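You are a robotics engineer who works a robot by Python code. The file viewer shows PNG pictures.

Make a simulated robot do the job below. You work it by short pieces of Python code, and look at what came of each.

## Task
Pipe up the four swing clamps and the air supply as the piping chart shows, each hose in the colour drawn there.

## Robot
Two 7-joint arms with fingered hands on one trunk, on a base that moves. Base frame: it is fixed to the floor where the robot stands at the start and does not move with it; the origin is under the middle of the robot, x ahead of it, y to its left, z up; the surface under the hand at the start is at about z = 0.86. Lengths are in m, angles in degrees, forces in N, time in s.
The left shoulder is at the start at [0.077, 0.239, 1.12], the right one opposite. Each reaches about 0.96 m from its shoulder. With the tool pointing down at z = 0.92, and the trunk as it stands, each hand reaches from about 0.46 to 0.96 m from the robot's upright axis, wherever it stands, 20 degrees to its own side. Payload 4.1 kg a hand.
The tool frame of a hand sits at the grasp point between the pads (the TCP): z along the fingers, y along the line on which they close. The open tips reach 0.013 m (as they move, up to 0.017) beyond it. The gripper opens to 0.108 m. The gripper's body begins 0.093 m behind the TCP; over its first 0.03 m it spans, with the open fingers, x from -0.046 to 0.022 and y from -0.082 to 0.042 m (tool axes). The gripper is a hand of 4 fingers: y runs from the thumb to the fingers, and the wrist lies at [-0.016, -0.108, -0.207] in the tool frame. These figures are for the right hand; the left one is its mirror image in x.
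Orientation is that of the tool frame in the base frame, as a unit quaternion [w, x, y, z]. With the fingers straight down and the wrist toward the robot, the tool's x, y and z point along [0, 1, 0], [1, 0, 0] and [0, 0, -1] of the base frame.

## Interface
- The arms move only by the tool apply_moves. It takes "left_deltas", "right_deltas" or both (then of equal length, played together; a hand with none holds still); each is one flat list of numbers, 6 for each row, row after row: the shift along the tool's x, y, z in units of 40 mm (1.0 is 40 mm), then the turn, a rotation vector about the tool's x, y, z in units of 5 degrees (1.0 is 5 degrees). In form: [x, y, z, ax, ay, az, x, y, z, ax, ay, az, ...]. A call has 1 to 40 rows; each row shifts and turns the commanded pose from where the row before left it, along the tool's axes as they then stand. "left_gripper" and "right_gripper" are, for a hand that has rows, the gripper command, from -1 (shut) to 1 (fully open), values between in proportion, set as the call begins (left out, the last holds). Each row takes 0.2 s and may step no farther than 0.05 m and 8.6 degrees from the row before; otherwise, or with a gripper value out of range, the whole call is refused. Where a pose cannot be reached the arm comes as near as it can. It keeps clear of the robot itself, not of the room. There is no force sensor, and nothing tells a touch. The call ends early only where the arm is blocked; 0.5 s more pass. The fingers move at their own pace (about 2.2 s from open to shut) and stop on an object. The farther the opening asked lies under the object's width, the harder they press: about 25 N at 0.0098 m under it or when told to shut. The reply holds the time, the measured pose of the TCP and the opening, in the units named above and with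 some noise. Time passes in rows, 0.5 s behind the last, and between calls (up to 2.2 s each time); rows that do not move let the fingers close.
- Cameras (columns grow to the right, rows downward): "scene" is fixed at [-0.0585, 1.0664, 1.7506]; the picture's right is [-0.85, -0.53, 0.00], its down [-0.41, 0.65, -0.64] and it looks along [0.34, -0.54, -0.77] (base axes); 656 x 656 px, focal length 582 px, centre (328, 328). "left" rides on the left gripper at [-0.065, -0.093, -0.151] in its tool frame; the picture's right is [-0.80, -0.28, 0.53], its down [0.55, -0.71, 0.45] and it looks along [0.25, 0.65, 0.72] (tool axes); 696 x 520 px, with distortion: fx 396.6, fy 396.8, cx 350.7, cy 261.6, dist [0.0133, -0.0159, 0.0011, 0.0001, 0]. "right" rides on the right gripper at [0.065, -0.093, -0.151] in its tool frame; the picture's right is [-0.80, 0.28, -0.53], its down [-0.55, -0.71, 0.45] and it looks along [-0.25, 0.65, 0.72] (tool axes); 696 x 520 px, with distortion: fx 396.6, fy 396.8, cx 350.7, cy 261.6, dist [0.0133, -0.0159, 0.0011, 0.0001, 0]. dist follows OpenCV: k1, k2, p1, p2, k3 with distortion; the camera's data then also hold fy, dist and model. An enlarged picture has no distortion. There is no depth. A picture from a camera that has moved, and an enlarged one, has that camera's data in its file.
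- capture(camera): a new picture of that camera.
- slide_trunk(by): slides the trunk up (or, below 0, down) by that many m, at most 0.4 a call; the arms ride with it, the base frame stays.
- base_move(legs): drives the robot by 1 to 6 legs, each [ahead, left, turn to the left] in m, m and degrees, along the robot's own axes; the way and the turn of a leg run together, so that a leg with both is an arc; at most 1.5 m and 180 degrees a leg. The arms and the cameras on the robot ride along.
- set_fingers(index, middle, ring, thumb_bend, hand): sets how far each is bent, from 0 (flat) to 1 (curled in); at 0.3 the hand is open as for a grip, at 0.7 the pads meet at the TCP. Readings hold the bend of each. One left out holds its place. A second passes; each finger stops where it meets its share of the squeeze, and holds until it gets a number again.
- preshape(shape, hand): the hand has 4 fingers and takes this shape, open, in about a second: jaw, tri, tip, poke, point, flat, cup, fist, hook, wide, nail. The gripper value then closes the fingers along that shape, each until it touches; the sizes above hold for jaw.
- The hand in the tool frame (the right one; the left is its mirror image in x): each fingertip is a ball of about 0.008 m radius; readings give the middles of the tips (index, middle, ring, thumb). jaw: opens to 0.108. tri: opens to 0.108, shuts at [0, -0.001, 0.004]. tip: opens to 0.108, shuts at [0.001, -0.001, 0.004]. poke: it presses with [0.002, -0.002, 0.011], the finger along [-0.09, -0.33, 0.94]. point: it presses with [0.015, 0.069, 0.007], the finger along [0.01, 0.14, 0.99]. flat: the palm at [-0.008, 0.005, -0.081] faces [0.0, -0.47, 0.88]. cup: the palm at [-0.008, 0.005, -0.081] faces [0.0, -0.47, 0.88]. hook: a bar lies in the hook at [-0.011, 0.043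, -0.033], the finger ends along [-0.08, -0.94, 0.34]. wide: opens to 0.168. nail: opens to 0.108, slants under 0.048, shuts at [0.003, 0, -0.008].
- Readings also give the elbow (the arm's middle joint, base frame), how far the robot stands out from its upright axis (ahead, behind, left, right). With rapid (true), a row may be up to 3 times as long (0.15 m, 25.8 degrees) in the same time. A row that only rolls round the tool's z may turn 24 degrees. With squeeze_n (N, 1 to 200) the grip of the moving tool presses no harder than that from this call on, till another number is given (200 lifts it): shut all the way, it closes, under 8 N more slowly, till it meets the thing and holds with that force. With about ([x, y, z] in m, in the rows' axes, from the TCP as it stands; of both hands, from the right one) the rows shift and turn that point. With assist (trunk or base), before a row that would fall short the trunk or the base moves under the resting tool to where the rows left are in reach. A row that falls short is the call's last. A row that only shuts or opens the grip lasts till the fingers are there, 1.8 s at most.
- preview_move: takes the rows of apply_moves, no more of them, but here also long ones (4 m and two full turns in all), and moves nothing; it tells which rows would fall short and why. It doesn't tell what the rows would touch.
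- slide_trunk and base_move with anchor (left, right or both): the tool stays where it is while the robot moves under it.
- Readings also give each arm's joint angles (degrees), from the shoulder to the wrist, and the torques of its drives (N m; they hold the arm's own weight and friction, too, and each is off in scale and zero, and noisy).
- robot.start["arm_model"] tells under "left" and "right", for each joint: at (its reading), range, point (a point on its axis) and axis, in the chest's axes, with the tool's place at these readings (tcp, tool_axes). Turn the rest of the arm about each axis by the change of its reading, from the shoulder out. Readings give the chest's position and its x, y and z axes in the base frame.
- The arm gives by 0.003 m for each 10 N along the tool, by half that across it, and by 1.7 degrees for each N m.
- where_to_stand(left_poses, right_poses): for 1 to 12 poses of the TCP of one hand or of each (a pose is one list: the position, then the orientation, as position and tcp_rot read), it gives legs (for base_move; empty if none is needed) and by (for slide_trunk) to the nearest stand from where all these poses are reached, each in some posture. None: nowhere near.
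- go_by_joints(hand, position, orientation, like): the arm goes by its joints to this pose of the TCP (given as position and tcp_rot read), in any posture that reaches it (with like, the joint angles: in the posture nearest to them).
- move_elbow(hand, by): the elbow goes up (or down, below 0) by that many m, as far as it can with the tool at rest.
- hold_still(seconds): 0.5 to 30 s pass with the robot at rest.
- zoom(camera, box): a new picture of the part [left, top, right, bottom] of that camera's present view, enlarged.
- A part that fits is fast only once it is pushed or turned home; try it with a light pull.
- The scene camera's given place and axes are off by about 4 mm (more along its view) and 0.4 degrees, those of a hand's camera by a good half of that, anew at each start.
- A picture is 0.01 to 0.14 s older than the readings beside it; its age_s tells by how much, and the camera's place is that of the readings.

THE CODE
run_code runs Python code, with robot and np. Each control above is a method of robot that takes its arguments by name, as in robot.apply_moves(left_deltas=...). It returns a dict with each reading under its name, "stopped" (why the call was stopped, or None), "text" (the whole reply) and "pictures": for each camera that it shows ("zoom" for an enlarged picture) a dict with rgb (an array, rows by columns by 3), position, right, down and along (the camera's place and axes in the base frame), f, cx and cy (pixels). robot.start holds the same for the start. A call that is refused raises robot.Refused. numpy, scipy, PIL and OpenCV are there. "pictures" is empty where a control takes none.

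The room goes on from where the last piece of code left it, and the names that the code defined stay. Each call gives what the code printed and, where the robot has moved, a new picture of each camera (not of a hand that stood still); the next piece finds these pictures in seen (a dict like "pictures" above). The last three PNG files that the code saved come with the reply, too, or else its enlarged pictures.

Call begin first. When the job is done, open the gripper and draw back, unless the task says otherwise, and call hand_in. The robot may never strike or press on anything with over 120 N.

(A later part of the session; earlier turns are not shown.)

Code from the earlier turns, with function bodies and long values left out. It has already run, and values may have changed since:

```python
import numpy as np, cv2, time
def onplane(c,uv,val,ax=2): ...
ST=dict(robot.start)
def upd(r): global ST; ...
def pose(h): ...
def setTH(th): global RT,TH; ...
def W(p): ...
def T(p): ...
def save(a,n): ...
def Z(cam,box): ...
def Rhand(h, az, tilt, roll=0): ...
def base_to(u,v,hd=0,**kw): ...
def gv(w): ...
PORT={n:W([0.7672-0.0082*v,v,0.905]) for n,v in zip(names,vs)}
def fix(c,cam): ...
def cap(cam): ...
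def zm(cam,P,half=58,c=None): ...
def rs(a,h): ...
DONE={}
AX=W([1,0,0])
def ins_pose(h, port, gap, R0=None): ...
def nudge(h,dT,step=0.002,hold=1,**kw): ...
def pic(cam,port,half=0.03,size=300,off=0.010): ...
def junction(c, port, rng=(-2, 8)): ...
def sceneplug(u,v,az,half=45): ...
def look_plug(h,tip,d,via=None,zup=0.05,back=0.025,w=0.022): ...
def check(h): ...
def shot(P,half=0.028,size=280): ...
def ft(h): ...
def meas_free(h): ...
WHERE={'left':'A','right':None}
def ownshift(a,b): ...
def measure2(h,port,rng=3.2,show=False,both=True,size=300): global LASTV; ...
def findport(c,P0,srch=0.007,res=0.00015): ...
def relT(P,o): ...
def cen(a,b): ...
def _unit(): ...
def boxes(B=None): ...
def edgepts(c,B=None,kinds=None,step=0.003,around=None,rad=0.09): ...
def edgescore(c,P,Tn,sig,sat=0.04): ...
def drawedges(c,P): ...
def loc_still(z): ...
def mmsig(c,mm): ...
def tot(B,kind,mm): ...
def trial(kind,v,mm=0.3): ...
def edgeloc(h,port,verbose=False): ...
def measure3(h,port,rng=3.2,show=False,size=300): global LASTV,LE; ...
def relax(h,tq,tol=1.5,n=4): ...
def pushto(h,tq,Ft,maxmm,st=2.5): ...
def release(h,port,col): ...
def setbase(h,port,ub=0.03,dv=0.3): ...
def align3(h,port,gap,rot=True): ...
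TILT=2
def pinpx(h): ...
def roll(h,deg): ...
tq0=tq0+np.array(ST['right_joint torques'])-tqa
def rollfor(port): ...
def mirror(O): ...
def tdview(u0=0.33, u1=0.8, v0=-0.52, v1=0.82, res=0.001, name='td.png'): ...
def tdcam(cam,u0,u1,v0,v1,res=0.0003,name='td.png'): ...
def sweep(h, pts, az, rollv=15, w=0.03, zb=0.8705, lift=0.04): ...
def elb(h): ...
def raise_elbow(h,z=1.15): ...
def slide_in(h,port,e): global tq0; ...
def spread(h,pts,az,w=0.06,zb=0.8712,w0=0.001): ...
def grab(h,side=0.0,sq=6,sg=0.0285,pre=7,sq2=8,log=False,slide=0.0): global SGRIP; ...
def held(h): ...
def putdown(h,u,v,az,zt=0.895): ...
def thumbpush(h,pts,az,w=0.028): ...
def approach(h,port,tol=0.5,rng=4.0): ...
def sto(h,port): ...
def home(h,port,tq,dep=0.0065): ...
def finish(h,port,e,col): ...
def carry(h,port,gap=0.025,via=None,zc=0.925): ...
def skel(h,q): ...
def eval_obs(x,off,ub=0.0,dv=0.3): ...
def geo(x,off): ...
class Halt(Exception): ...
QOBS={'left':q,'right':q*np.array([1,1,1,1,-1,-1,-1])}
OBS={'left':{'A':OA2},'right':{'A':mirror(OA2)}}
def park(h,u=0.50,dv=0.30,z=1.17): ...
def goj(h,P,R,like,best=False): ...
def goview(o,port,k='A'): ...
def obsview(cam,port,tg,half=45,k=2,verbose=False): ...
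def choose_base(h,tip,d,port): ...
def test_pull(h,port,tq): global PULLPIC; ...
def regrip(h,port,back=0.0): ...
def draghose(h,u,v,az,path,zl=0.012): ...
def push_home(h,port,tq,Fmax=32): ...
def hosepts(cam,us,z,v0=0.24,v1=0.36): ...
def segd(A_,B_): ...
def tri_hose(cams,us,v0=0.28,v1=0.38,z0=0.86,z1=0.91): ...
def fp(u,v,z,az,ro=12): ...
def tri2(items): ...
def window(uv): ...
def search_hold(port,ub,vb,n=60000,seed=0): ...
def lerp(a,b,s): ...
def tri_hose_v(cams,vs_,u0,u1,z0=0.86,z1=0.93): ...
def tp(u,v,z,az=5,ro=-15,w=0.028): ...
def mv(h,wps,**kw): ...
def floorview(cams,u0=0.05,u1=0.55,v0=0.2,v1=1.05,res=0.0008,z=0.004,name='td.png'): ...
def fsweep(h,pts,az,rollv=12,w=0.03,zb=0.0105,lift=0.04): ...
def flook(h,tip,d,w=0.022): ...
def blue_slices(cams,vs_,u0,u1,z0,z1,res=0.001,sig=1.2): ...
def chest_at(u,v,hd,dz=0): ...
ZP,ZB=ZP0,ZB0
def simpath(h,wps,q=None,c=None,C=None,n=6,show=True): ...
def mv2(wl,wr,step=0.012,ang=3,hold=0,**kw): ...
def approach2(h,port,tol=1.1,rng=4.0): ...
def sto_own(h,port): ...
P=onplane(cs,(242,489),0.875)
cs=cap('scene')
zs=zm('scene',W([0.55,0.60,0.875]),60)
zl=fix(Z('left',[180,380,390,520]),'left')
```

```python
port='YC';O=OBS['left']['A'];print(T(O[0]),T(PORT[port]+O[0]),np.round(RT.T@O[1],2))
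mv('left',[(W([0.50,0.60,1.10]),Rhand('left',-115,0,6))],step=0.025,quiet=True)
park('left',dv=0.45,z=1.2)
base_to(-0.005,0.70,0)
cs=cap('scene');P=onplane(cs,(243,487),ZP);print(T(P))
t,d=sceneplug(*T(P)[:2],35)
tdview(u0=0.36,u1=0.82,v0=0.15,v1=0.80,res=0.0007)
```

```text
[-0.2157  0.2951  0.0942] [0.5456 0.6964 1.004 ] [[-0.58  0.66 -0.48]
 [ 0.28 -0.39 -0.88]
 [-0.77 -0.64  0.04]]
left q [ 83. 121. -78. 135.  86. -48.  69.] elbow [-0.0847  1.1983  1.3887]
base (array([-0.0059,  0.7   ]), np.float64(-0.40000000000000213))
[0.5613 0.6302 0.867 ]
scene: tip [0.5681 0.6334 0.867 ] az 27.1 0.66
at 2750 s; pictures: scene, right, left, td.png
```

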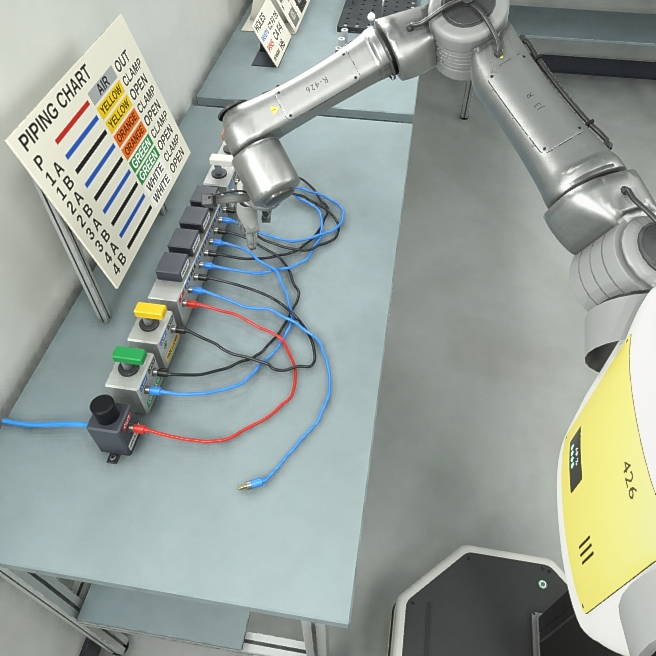

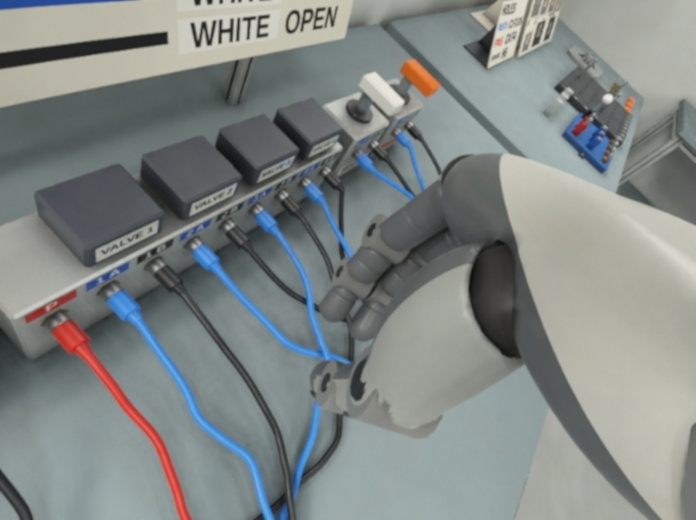

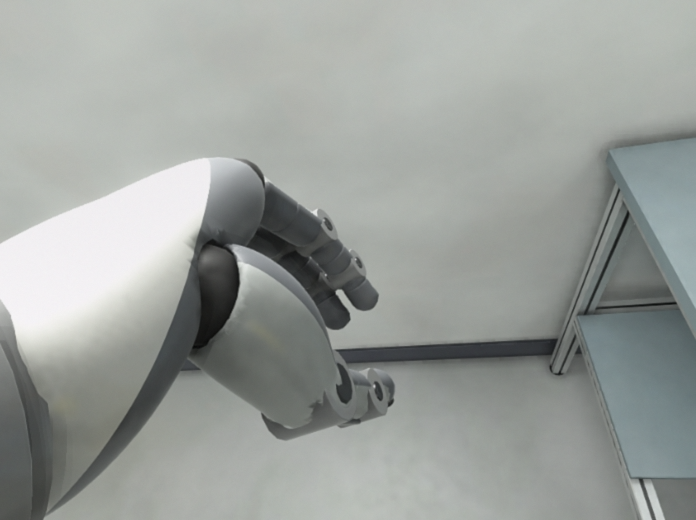

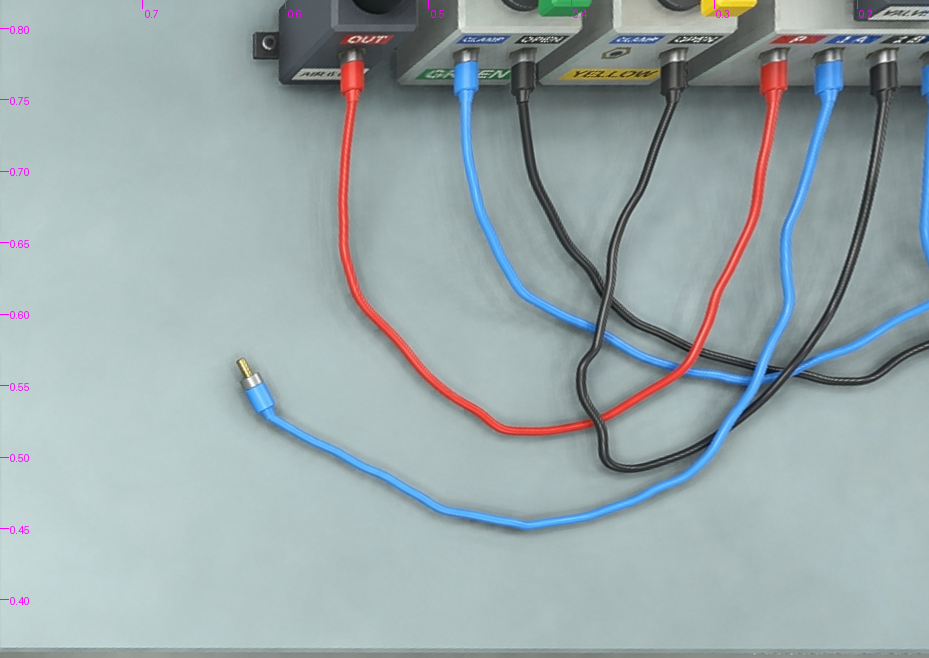

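```python
PO=PORT[port]+O[0];RO=O[1]
goj('left',PO+W([0,0.21,0.05]),RO,QOBS['left']);WHERE['left']='A'
mv('right',[(W([0.62,0.35,1.04]),Rhand('right',20,5))],step=0.03,quiet=True)
im=look_plug('right',t,d,via=[(W([0.54,0.58,1.0]),Rhand('right',27,2))],w=0.021);save(im,'a.png');print(elb('right'),elb('left'))
```

```text
left q [ 43.  73. -47. 100. 148. -56.  45.] elbow [0.2577 1.272  1.1923]
own: tip [0.5672 0.6326 0.867 ] az 28.1 0.63 q [ 100.   28. -110.  101. -102.   86.  -23.]
[0.459  0.4356 1.3367] [0.2593 1.2723 1.1896]
at 2758 s; pictures: scene, right, left, a.png
```

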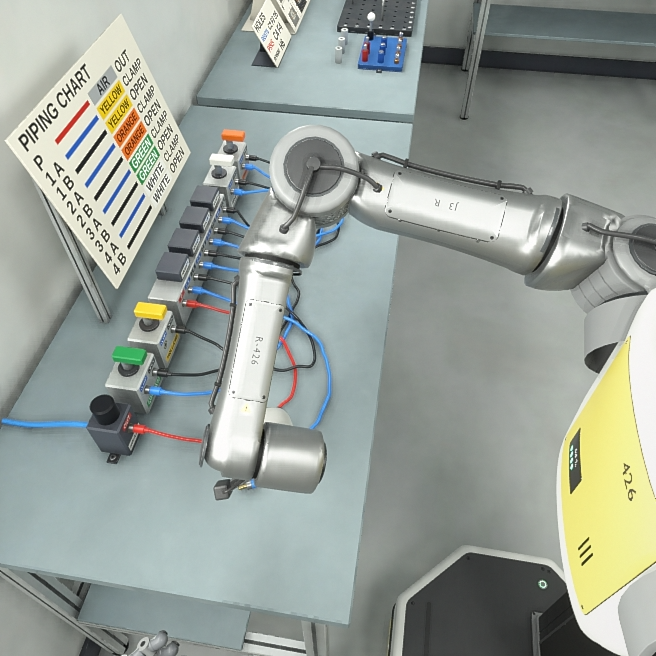

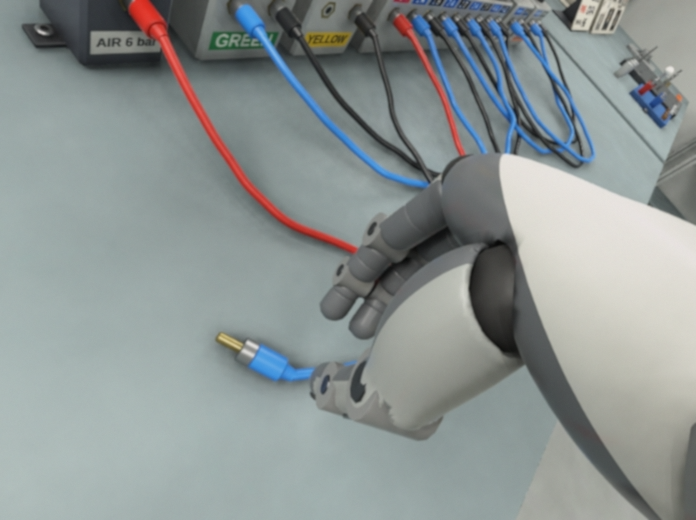

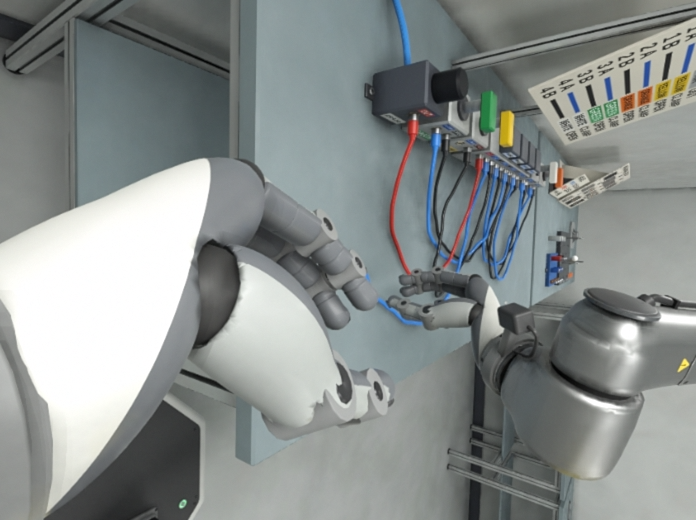

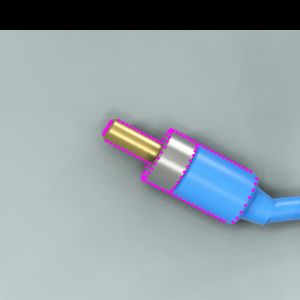

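```python
h='right';port='YC'
a=grab(h,sg=0.027,sq2=8,pre=9);print(held(h));save(a,'a.png')
```

```text
press [-1.4 -0.9 -8.9] steps 3 tips z [0.8686 0.8681 0.8694] [297.7 330.2]
   closed w 0.0083 [  9.2   8.6   5.   -9.9  10.1   3.3   0.2 -16.7   3.5] [297.3 331.1]
   40 w 0.0074 [  9.2  10.    4.  -10.3  10.5   4.5   0.2 -15.2   3. ] [297.5 329.9]
held? score 0.57 tip [26.6 -2.1  7.1] dir [ 0.998 -0.014  0.037] w 0.0074 [ 10.   10.5 -15.2]
True
at 2770 s; pictures: scene, right, a.png
```

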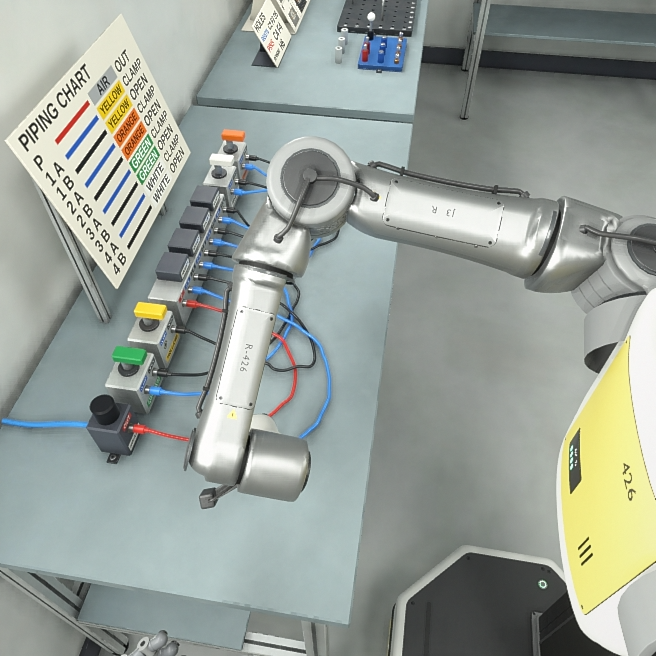

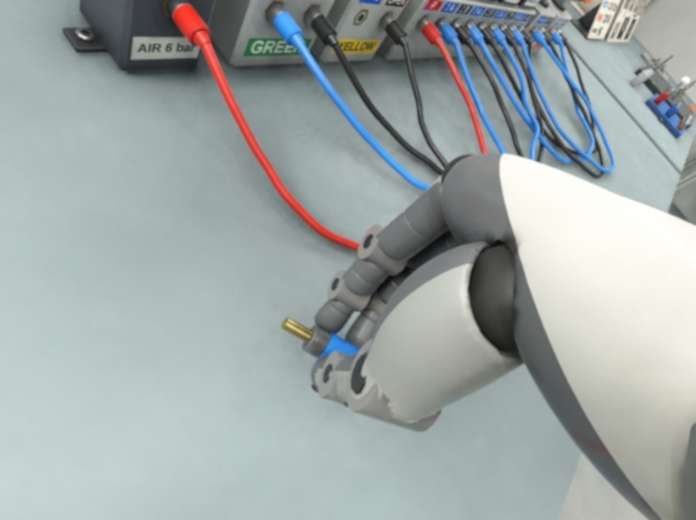

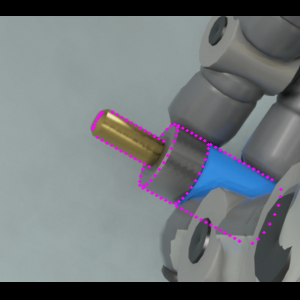

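```python
p1,R1=ins_pose(h,port,0.023,Rhand(h,0,TILT,8*rollfor(port)))
mv(h,[(W([0.575,0.595,0.945]),Rhand(h,24,TILT)),(W([0.63,0.51,0.95]),Rhand(h,12,TILT,3))],step=0.014,ang=4,quiet=True)
mv2((PO+W([0,0.08,0.03]),RO),(np.r_[(p1-AX*0.025)[:2],0.935],R1),step=0.016,ang=4)
mv2((PO,RO),(p1,R1),step=0.014,ang=4,hold=2)
a=check(h);A=[a];e=None
if held(h):
    e=approach2(h,port);print(e);A.append(LASTV)
if e is not None:
    ok,B=slide_in(h,port,e);A+=B;print(ok)
save(np.hstack(A),'a.png')
```

```text
left [0.547 0.774 1.036] err 0.0035 [ 50.  63. -56. 109. 136. -38.  57.] elbow [0.32 1.23 1.17]
right [0.687 0.397 0.934] err 0.0017 [  91.   47. -108.   69.  -93.   79.  -49.] elbow [0.43 0.3  1.32]
left [0.547 0.694 1.006] err 0.003 [ 55.  54. -66. 108. 128. -28.  63.] elbow [0.36 1.18 1.16]
right [0.712 0.398 0.913] err 0.0029 [  88.   43. -108.   60.  -93.   78.  -53.] elbow [0.44 0.32 1.3 ]
held? score 0.58 tip [27.1 -2.3  7.3] dir [ 0.998 -0.014  0.037] w 0.0096 [ 10.1  10.5 -15.6]
tip-port [-20.09   0.47  -1.76] az,el [0.9 1.3] [('r', 0.58, 0.0, -0.2), ('l', 0.44, -0.0, 0.3)] n 1 edge 0.71 [ 1.2 -0.1  0.2] inhand [27.5 -2.9  6.3] w 0.0096
tip-port [-5.16  1.42  0.26] az,el [-1.1 -1.2] [('r', 0.5, 0.1, -0.3), ('l', 0.47, -0.0, 0.3)] n 1 edge 0.67 [-1.1  0.4 -1.3] inhand [29.2 -1.7  6. ] w 0.0087
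tip-port [-4.17 -0.15  0.1 ] az,el [-0.7 -1.2] [('r', 0.47, 0.0, -0.3), ('l', 0.47, -0.0, 0.2)] n 1 edge 0.68 [-0.1  0.  -0.6] inhand [27.9 -3.2  6.7] w 0.0085
[-0.0042 -0.0002  0.0001]
[(-0.5, 0.1), (0.5, -0.0), (1.5, 0.3), (2.5, 0.9), (4.0, 2.4), (5.5, 3.0), (7.0, 4.4), (8.5, 4.7), (9.7, 5.7), (10.9, 7.2)] [ 7.2 -0.7 -0.9]
True
at 2793 s; pictures: scene, right, left, a.png
```

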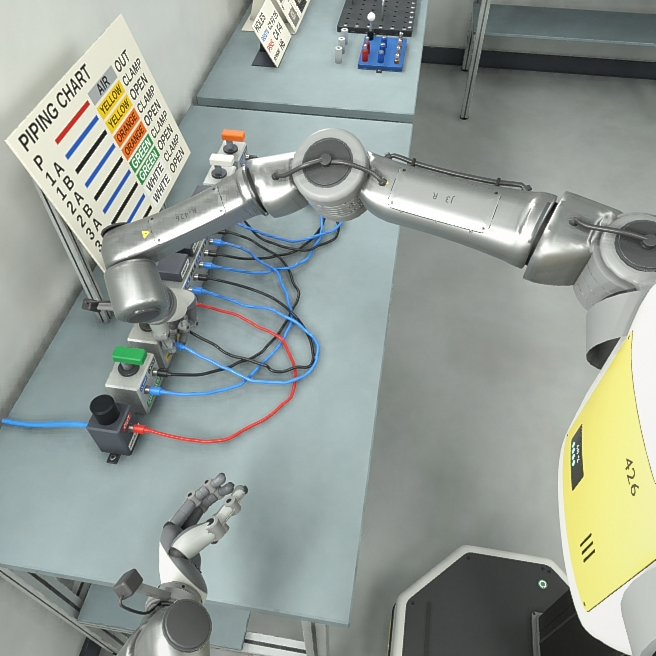

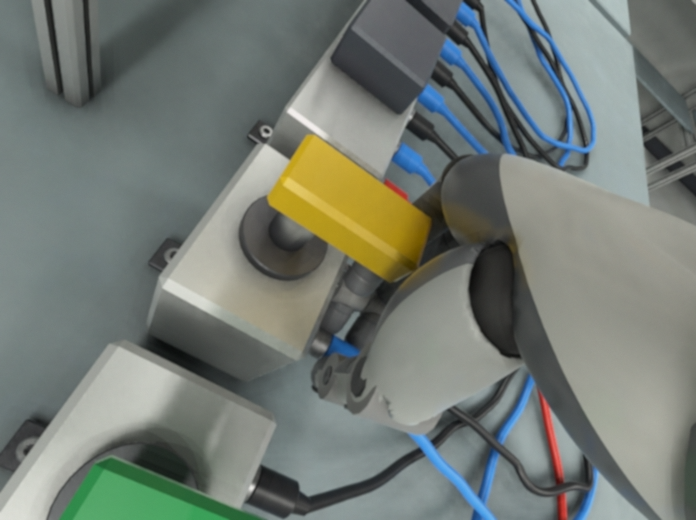

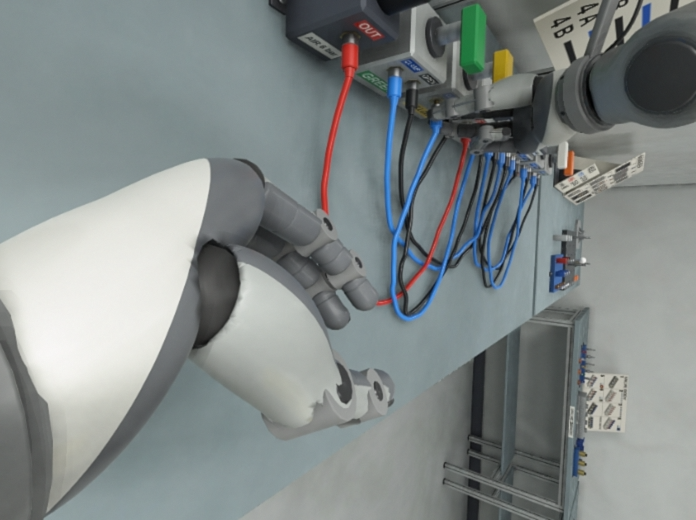

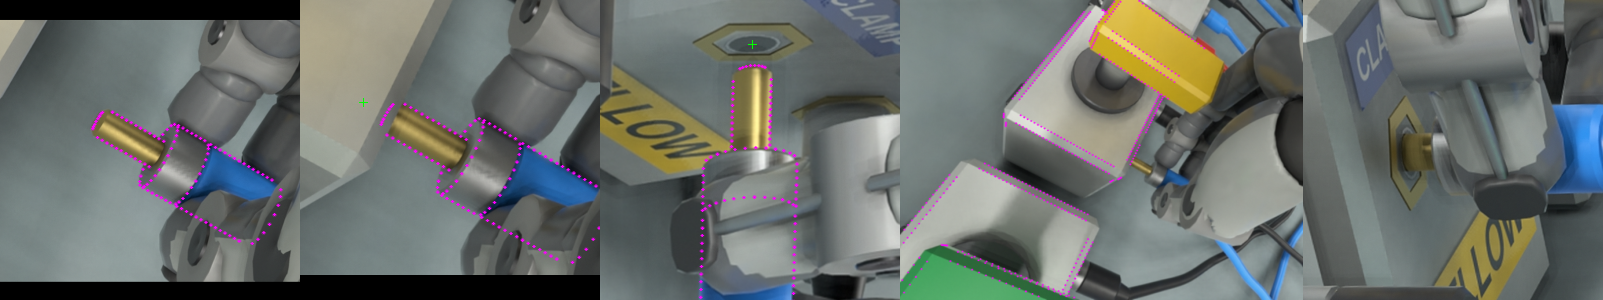

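```python
ok,B=home(h,port,tq0);print(ok);save(np.hstack(B),'a.png')
```

```text
relax [ 0.7 -1.3 -0.2]
standoff before (5.95, 1.86)
closed [ 0.8  0.3 -0.2] 0.0051 [  9.9  10.9   3.9  -9.2   5.6   4.1   0.6 -13.1   3.7]
push [(2.5, 5.7), (5.0, 8.4), (7.5, 13.7), (10.0, 11.1), (12.5, 15.9), (14.8, 21.8)]
(-1.0, 0.89) [21.8 -0.1 -1.1] | 
pull [(4.0, 12.4), (8.0, 3.7), (11.2, -2.4), (12.0, -5.8)] push [(4.0, 2.0), (8.0, 12.8), (11.5, 21.0)]
relax [ 0.1 -0.9 -0.3] standoff pulled (0.95, 1.14)
True
at 2819 s; pictures: scene, right, p.png, a.png
```

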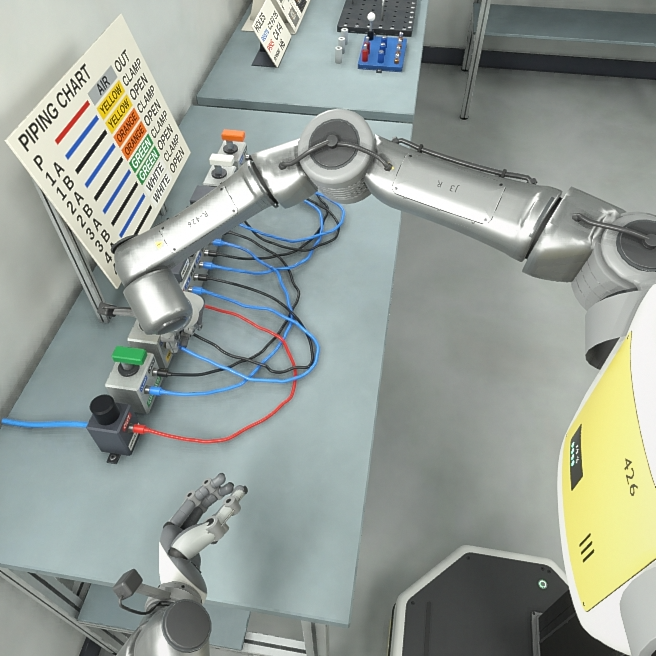

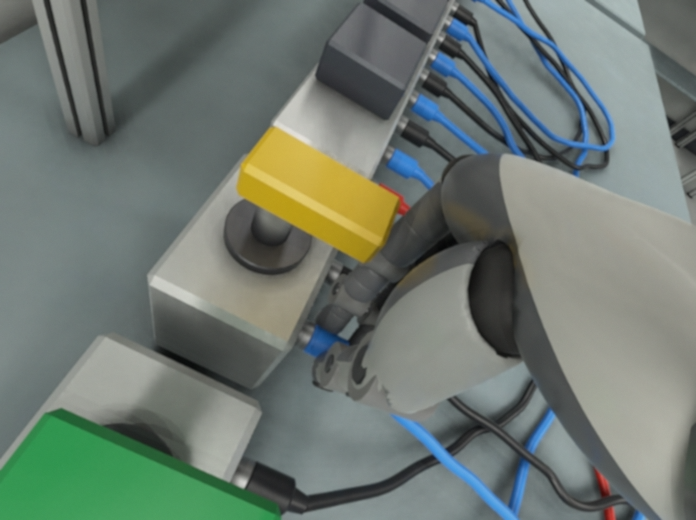

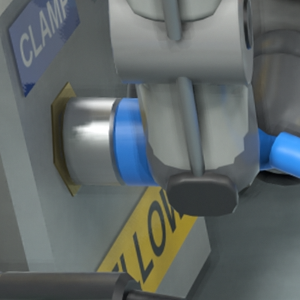

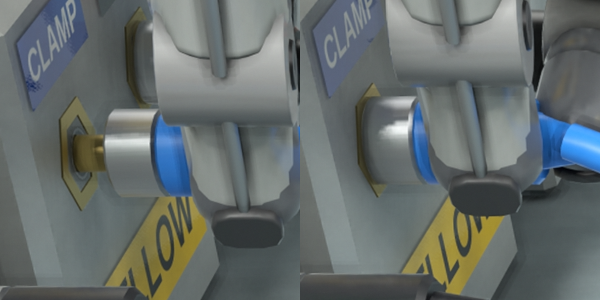

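```python
B=release(h,port,'blue');save(np.hstack(B),'a.png')
mv('right',[(W([0.62,0.38,1.04]),Rhand('right',5,5))],step=0.02,ang=5)
```

```text
standoff (0.5, 1.06) -1 (0.7, 0.91)
right at [0.6203 0.3798 1.0422] err mm [ 0.3 -0.2  2.2] deg [ 0.5  0.1 -0.1] w 0.0186 q [ 105.   58. -113.   93.  -97.   86.  -42.]
at 2825 s; pictures: scene, right, a.png
```

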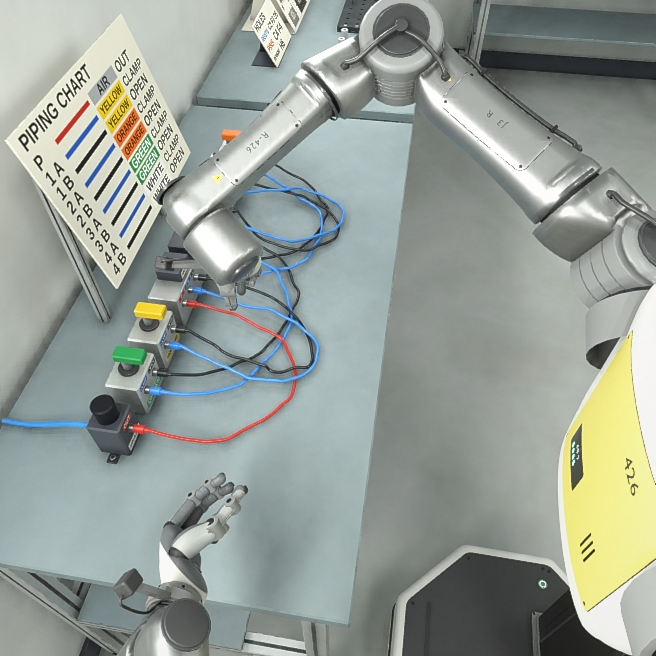

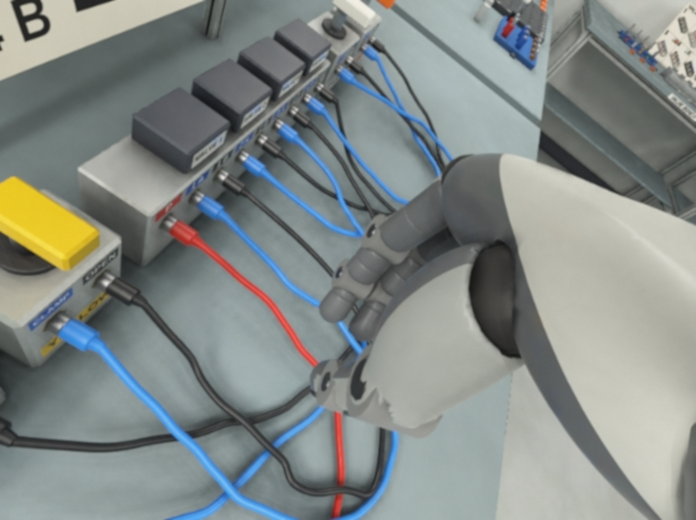

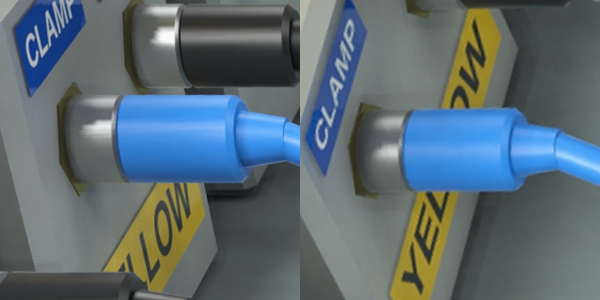

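```python
mv('left',[(PO+W([-0.03,0.18,0.10]),RO)],step=0.025,grip=1,squeeze_n=200,quiet=True)
mv('right',[(W([0.56,0.38,1.10]),Rhand('right',10,5))],step=0.025,grip=1,squeeze_n=200,quiet=True)
base_to(-0.35,0.70,0)
order=['AIR','GC','GO','YC','YO','P','1A','1B','2A','2B','3A','3B','4A','4B','WC','WO','OC','OO']
A=[]
for k in order:
    z=zm('scene',PORT[k]-AX*0.01,36);j=junction(z,k);print(k,DONE[k],j,end=' | ')
    im=pic('scene',k,half=0.026,off=0.012,size=240).copy();cv2.putText(im,k,(160,230),0,0.8,(255,0,255),2);A.append(im)
save(np.vstack([np.hstack(A[i:i+6]) for i in(0,6,12)]),'a.png')
tdview(u0=0.36,u1=0.86,v0=-0.45,v1=0.70,res=0.0007)
save(fix(Z('scene',[0,10,280,290]),'scene')['rgb'],'chart.png')
```

```text
base (array([-0.3488,  0.7012]), np.float64(-0.5000000000000036))
AIR red (1.35, 0.97) | GC blue (0.7, 0.86) | GO black (0.95, 0.94) | YC blue (0.4, 0.95) | YO black (1.1, 1.07) | P red (0.65, 1.1) | 1A blue (0.8, 1.09) | 1B black (1.3, 1.12) | 2A blue (1.05, 1.04) | 2B black (1.05, 1.2) | 3A blue (0.55, 0.83) | 3B black (1.0, 1.14) | 4A blue (0.95, 1.06) | 4B black (0.5, 1.33) | WC blue (0.4, 0.91) | WO black (0.75, 1.2) | OC blue (1.05, 1.06) | OO black (0.9, 1.06) |
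at 2832 s; pictures: scene, right, left, a.png, td.png, chart.png
```

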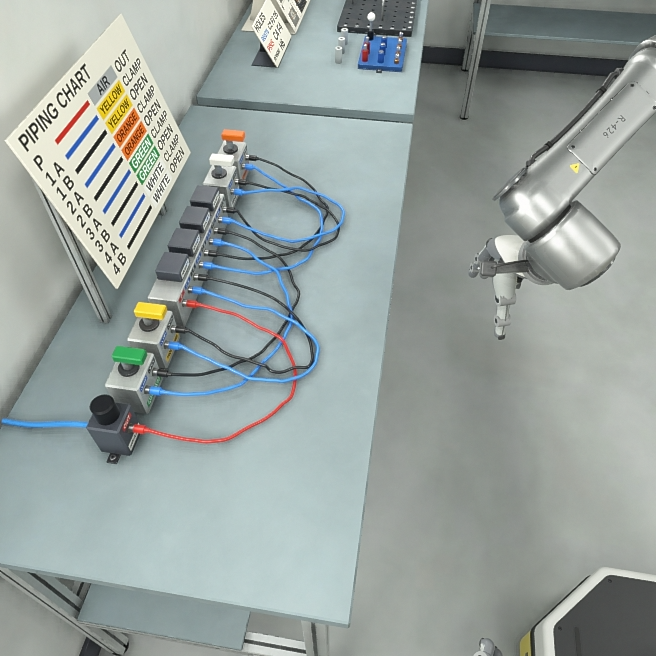

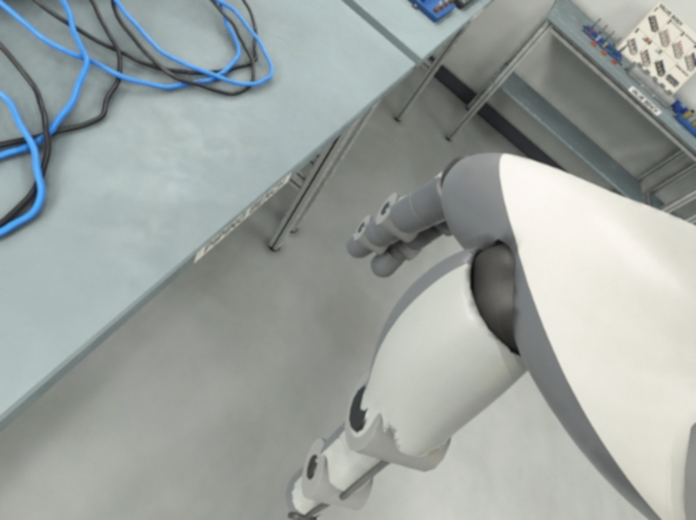

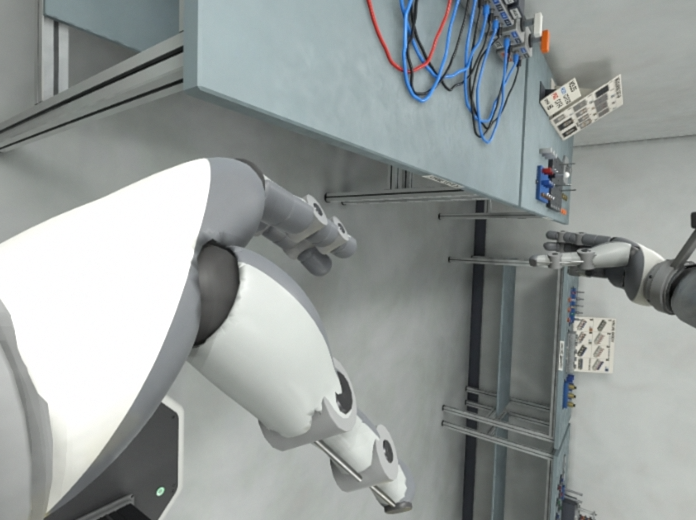

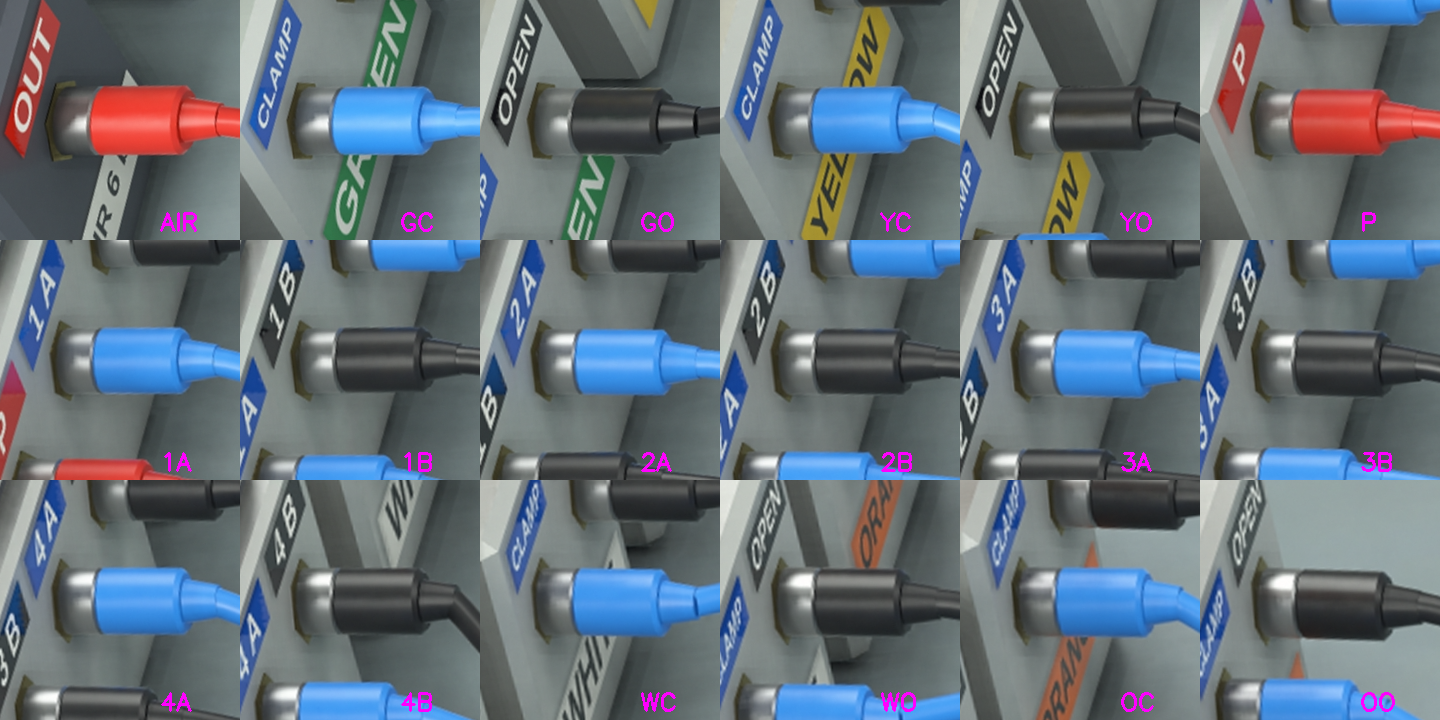

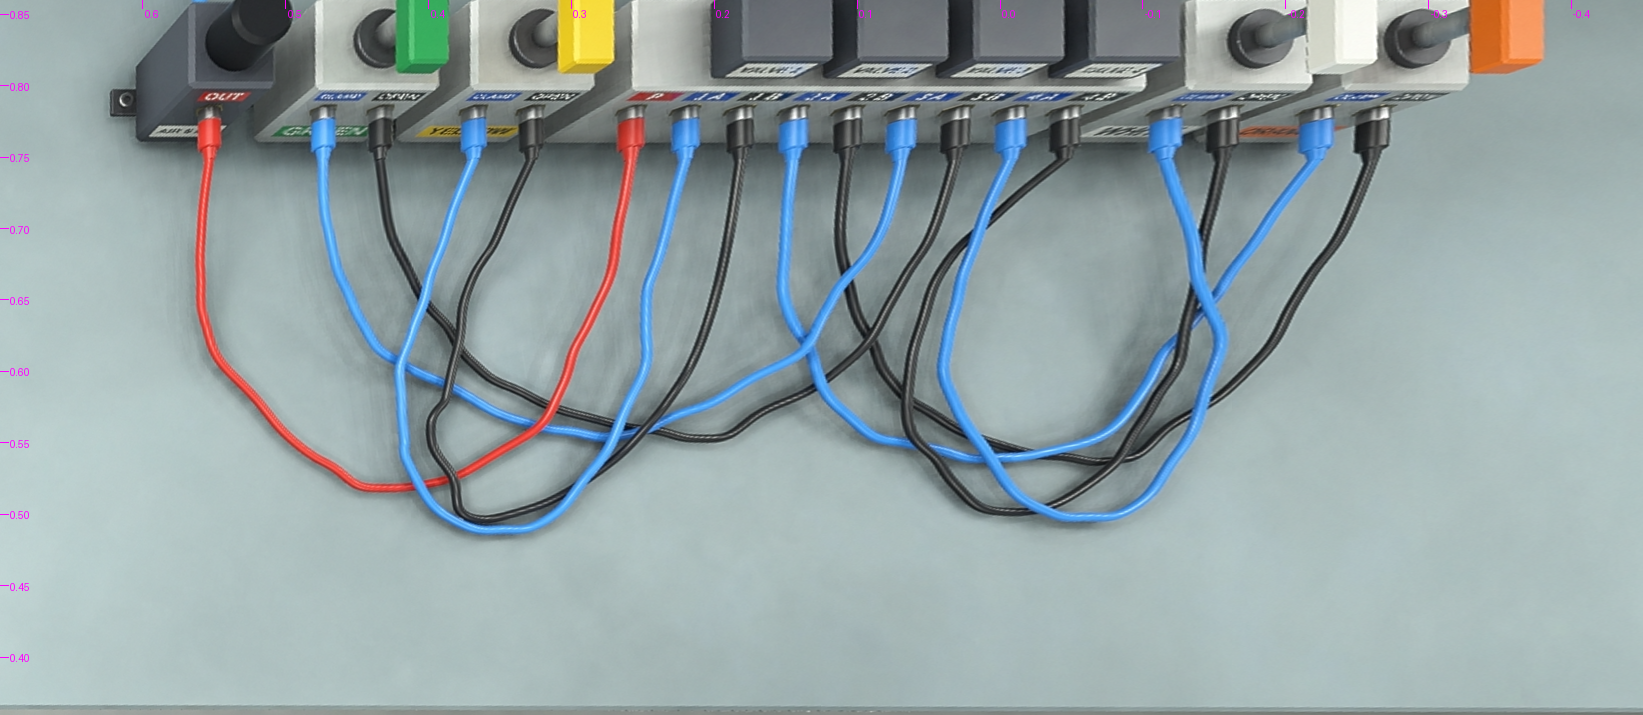

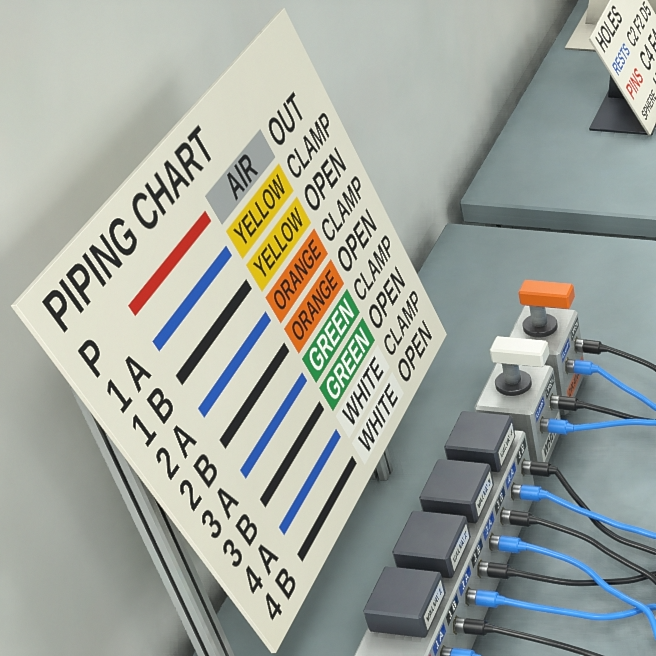

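```python
upd(robot.hold_still(seconds=5))
s0=robot.start['pictures']['scene']['rgb'];s1=robot.capture(camera='scene')['pictures']['scene']['rgb']
def crop(a,b,k): return cv2.resize(a[b[1]:b[3],b[0]:b[2]],None,fx=k,fy=k,interpolation=cv2.INTER_CUBIC)
b1=(230,0,440,110);b2=(0,0,280,480)
save(np.hstack([crop(s0,b1,3.5),crop(s1,b1,3.5)]),'a.png');save(np.hstack([crop(s0,b2,2),crop(s1,b2,2)]),'b.png')
print({k:junction(zm('scene',PORT[k]-AX*0.01,36),k)[0] for k in order})
print(ST['left_grip_width'],ST['right_grip_width'],T(pose('left')[0]),T(pose('right')[0]))
```

```text
{'AIR': 1.3, 'GC': 0.7, 'GO': 0.95, 'YC': 0.4, 'YO': 0.9, 'P': 0.65, '1A': 0.8, '1B': 1.3, '2A': 1.05, '2B': 1.05, '3A': 0.9, '3B': 1.0, '4A': 0.95, '4B': 0.5, 'WC': 0.45, 'WO': 0.75, 'OC': 1.05, 'OO': 0.9}
0.1043 0.1032 [0.1722 0.8774 1.1043] [0.2165 0.3798 1.1014]
at 2837 s; pictures: scene, a.png, b.png
```

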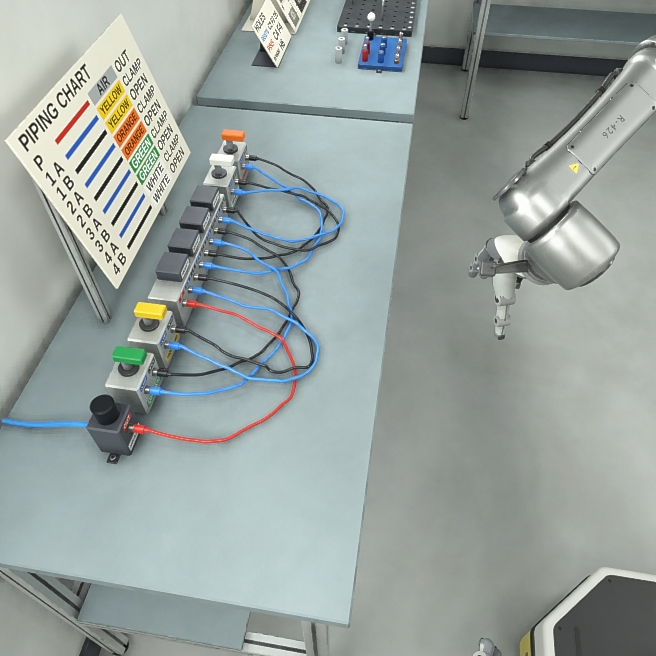

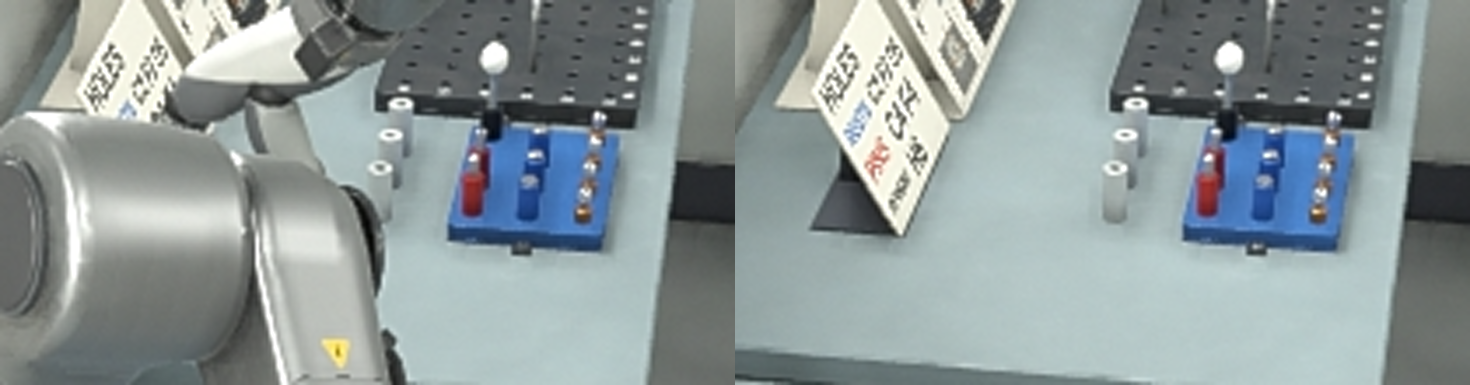

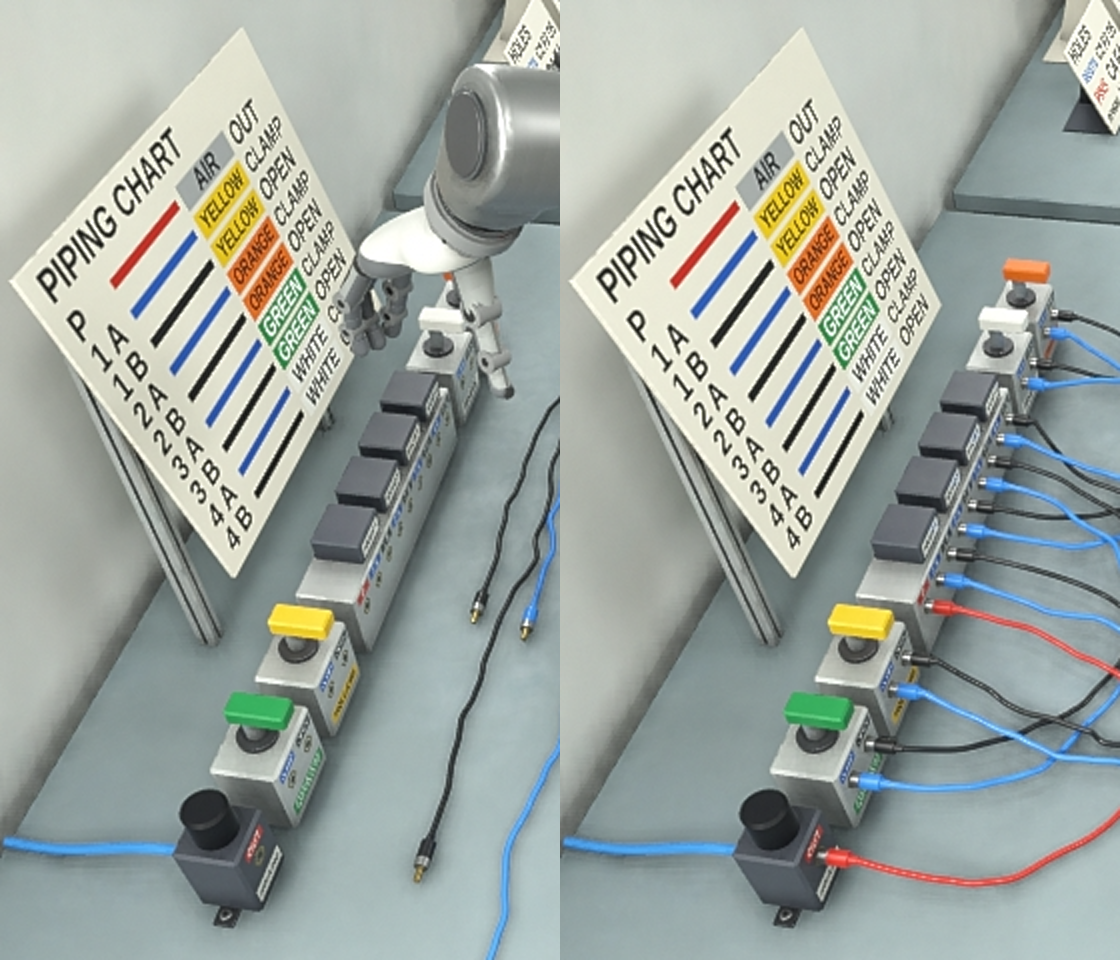

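Request:
hand_in()

```text
Handed in.
```

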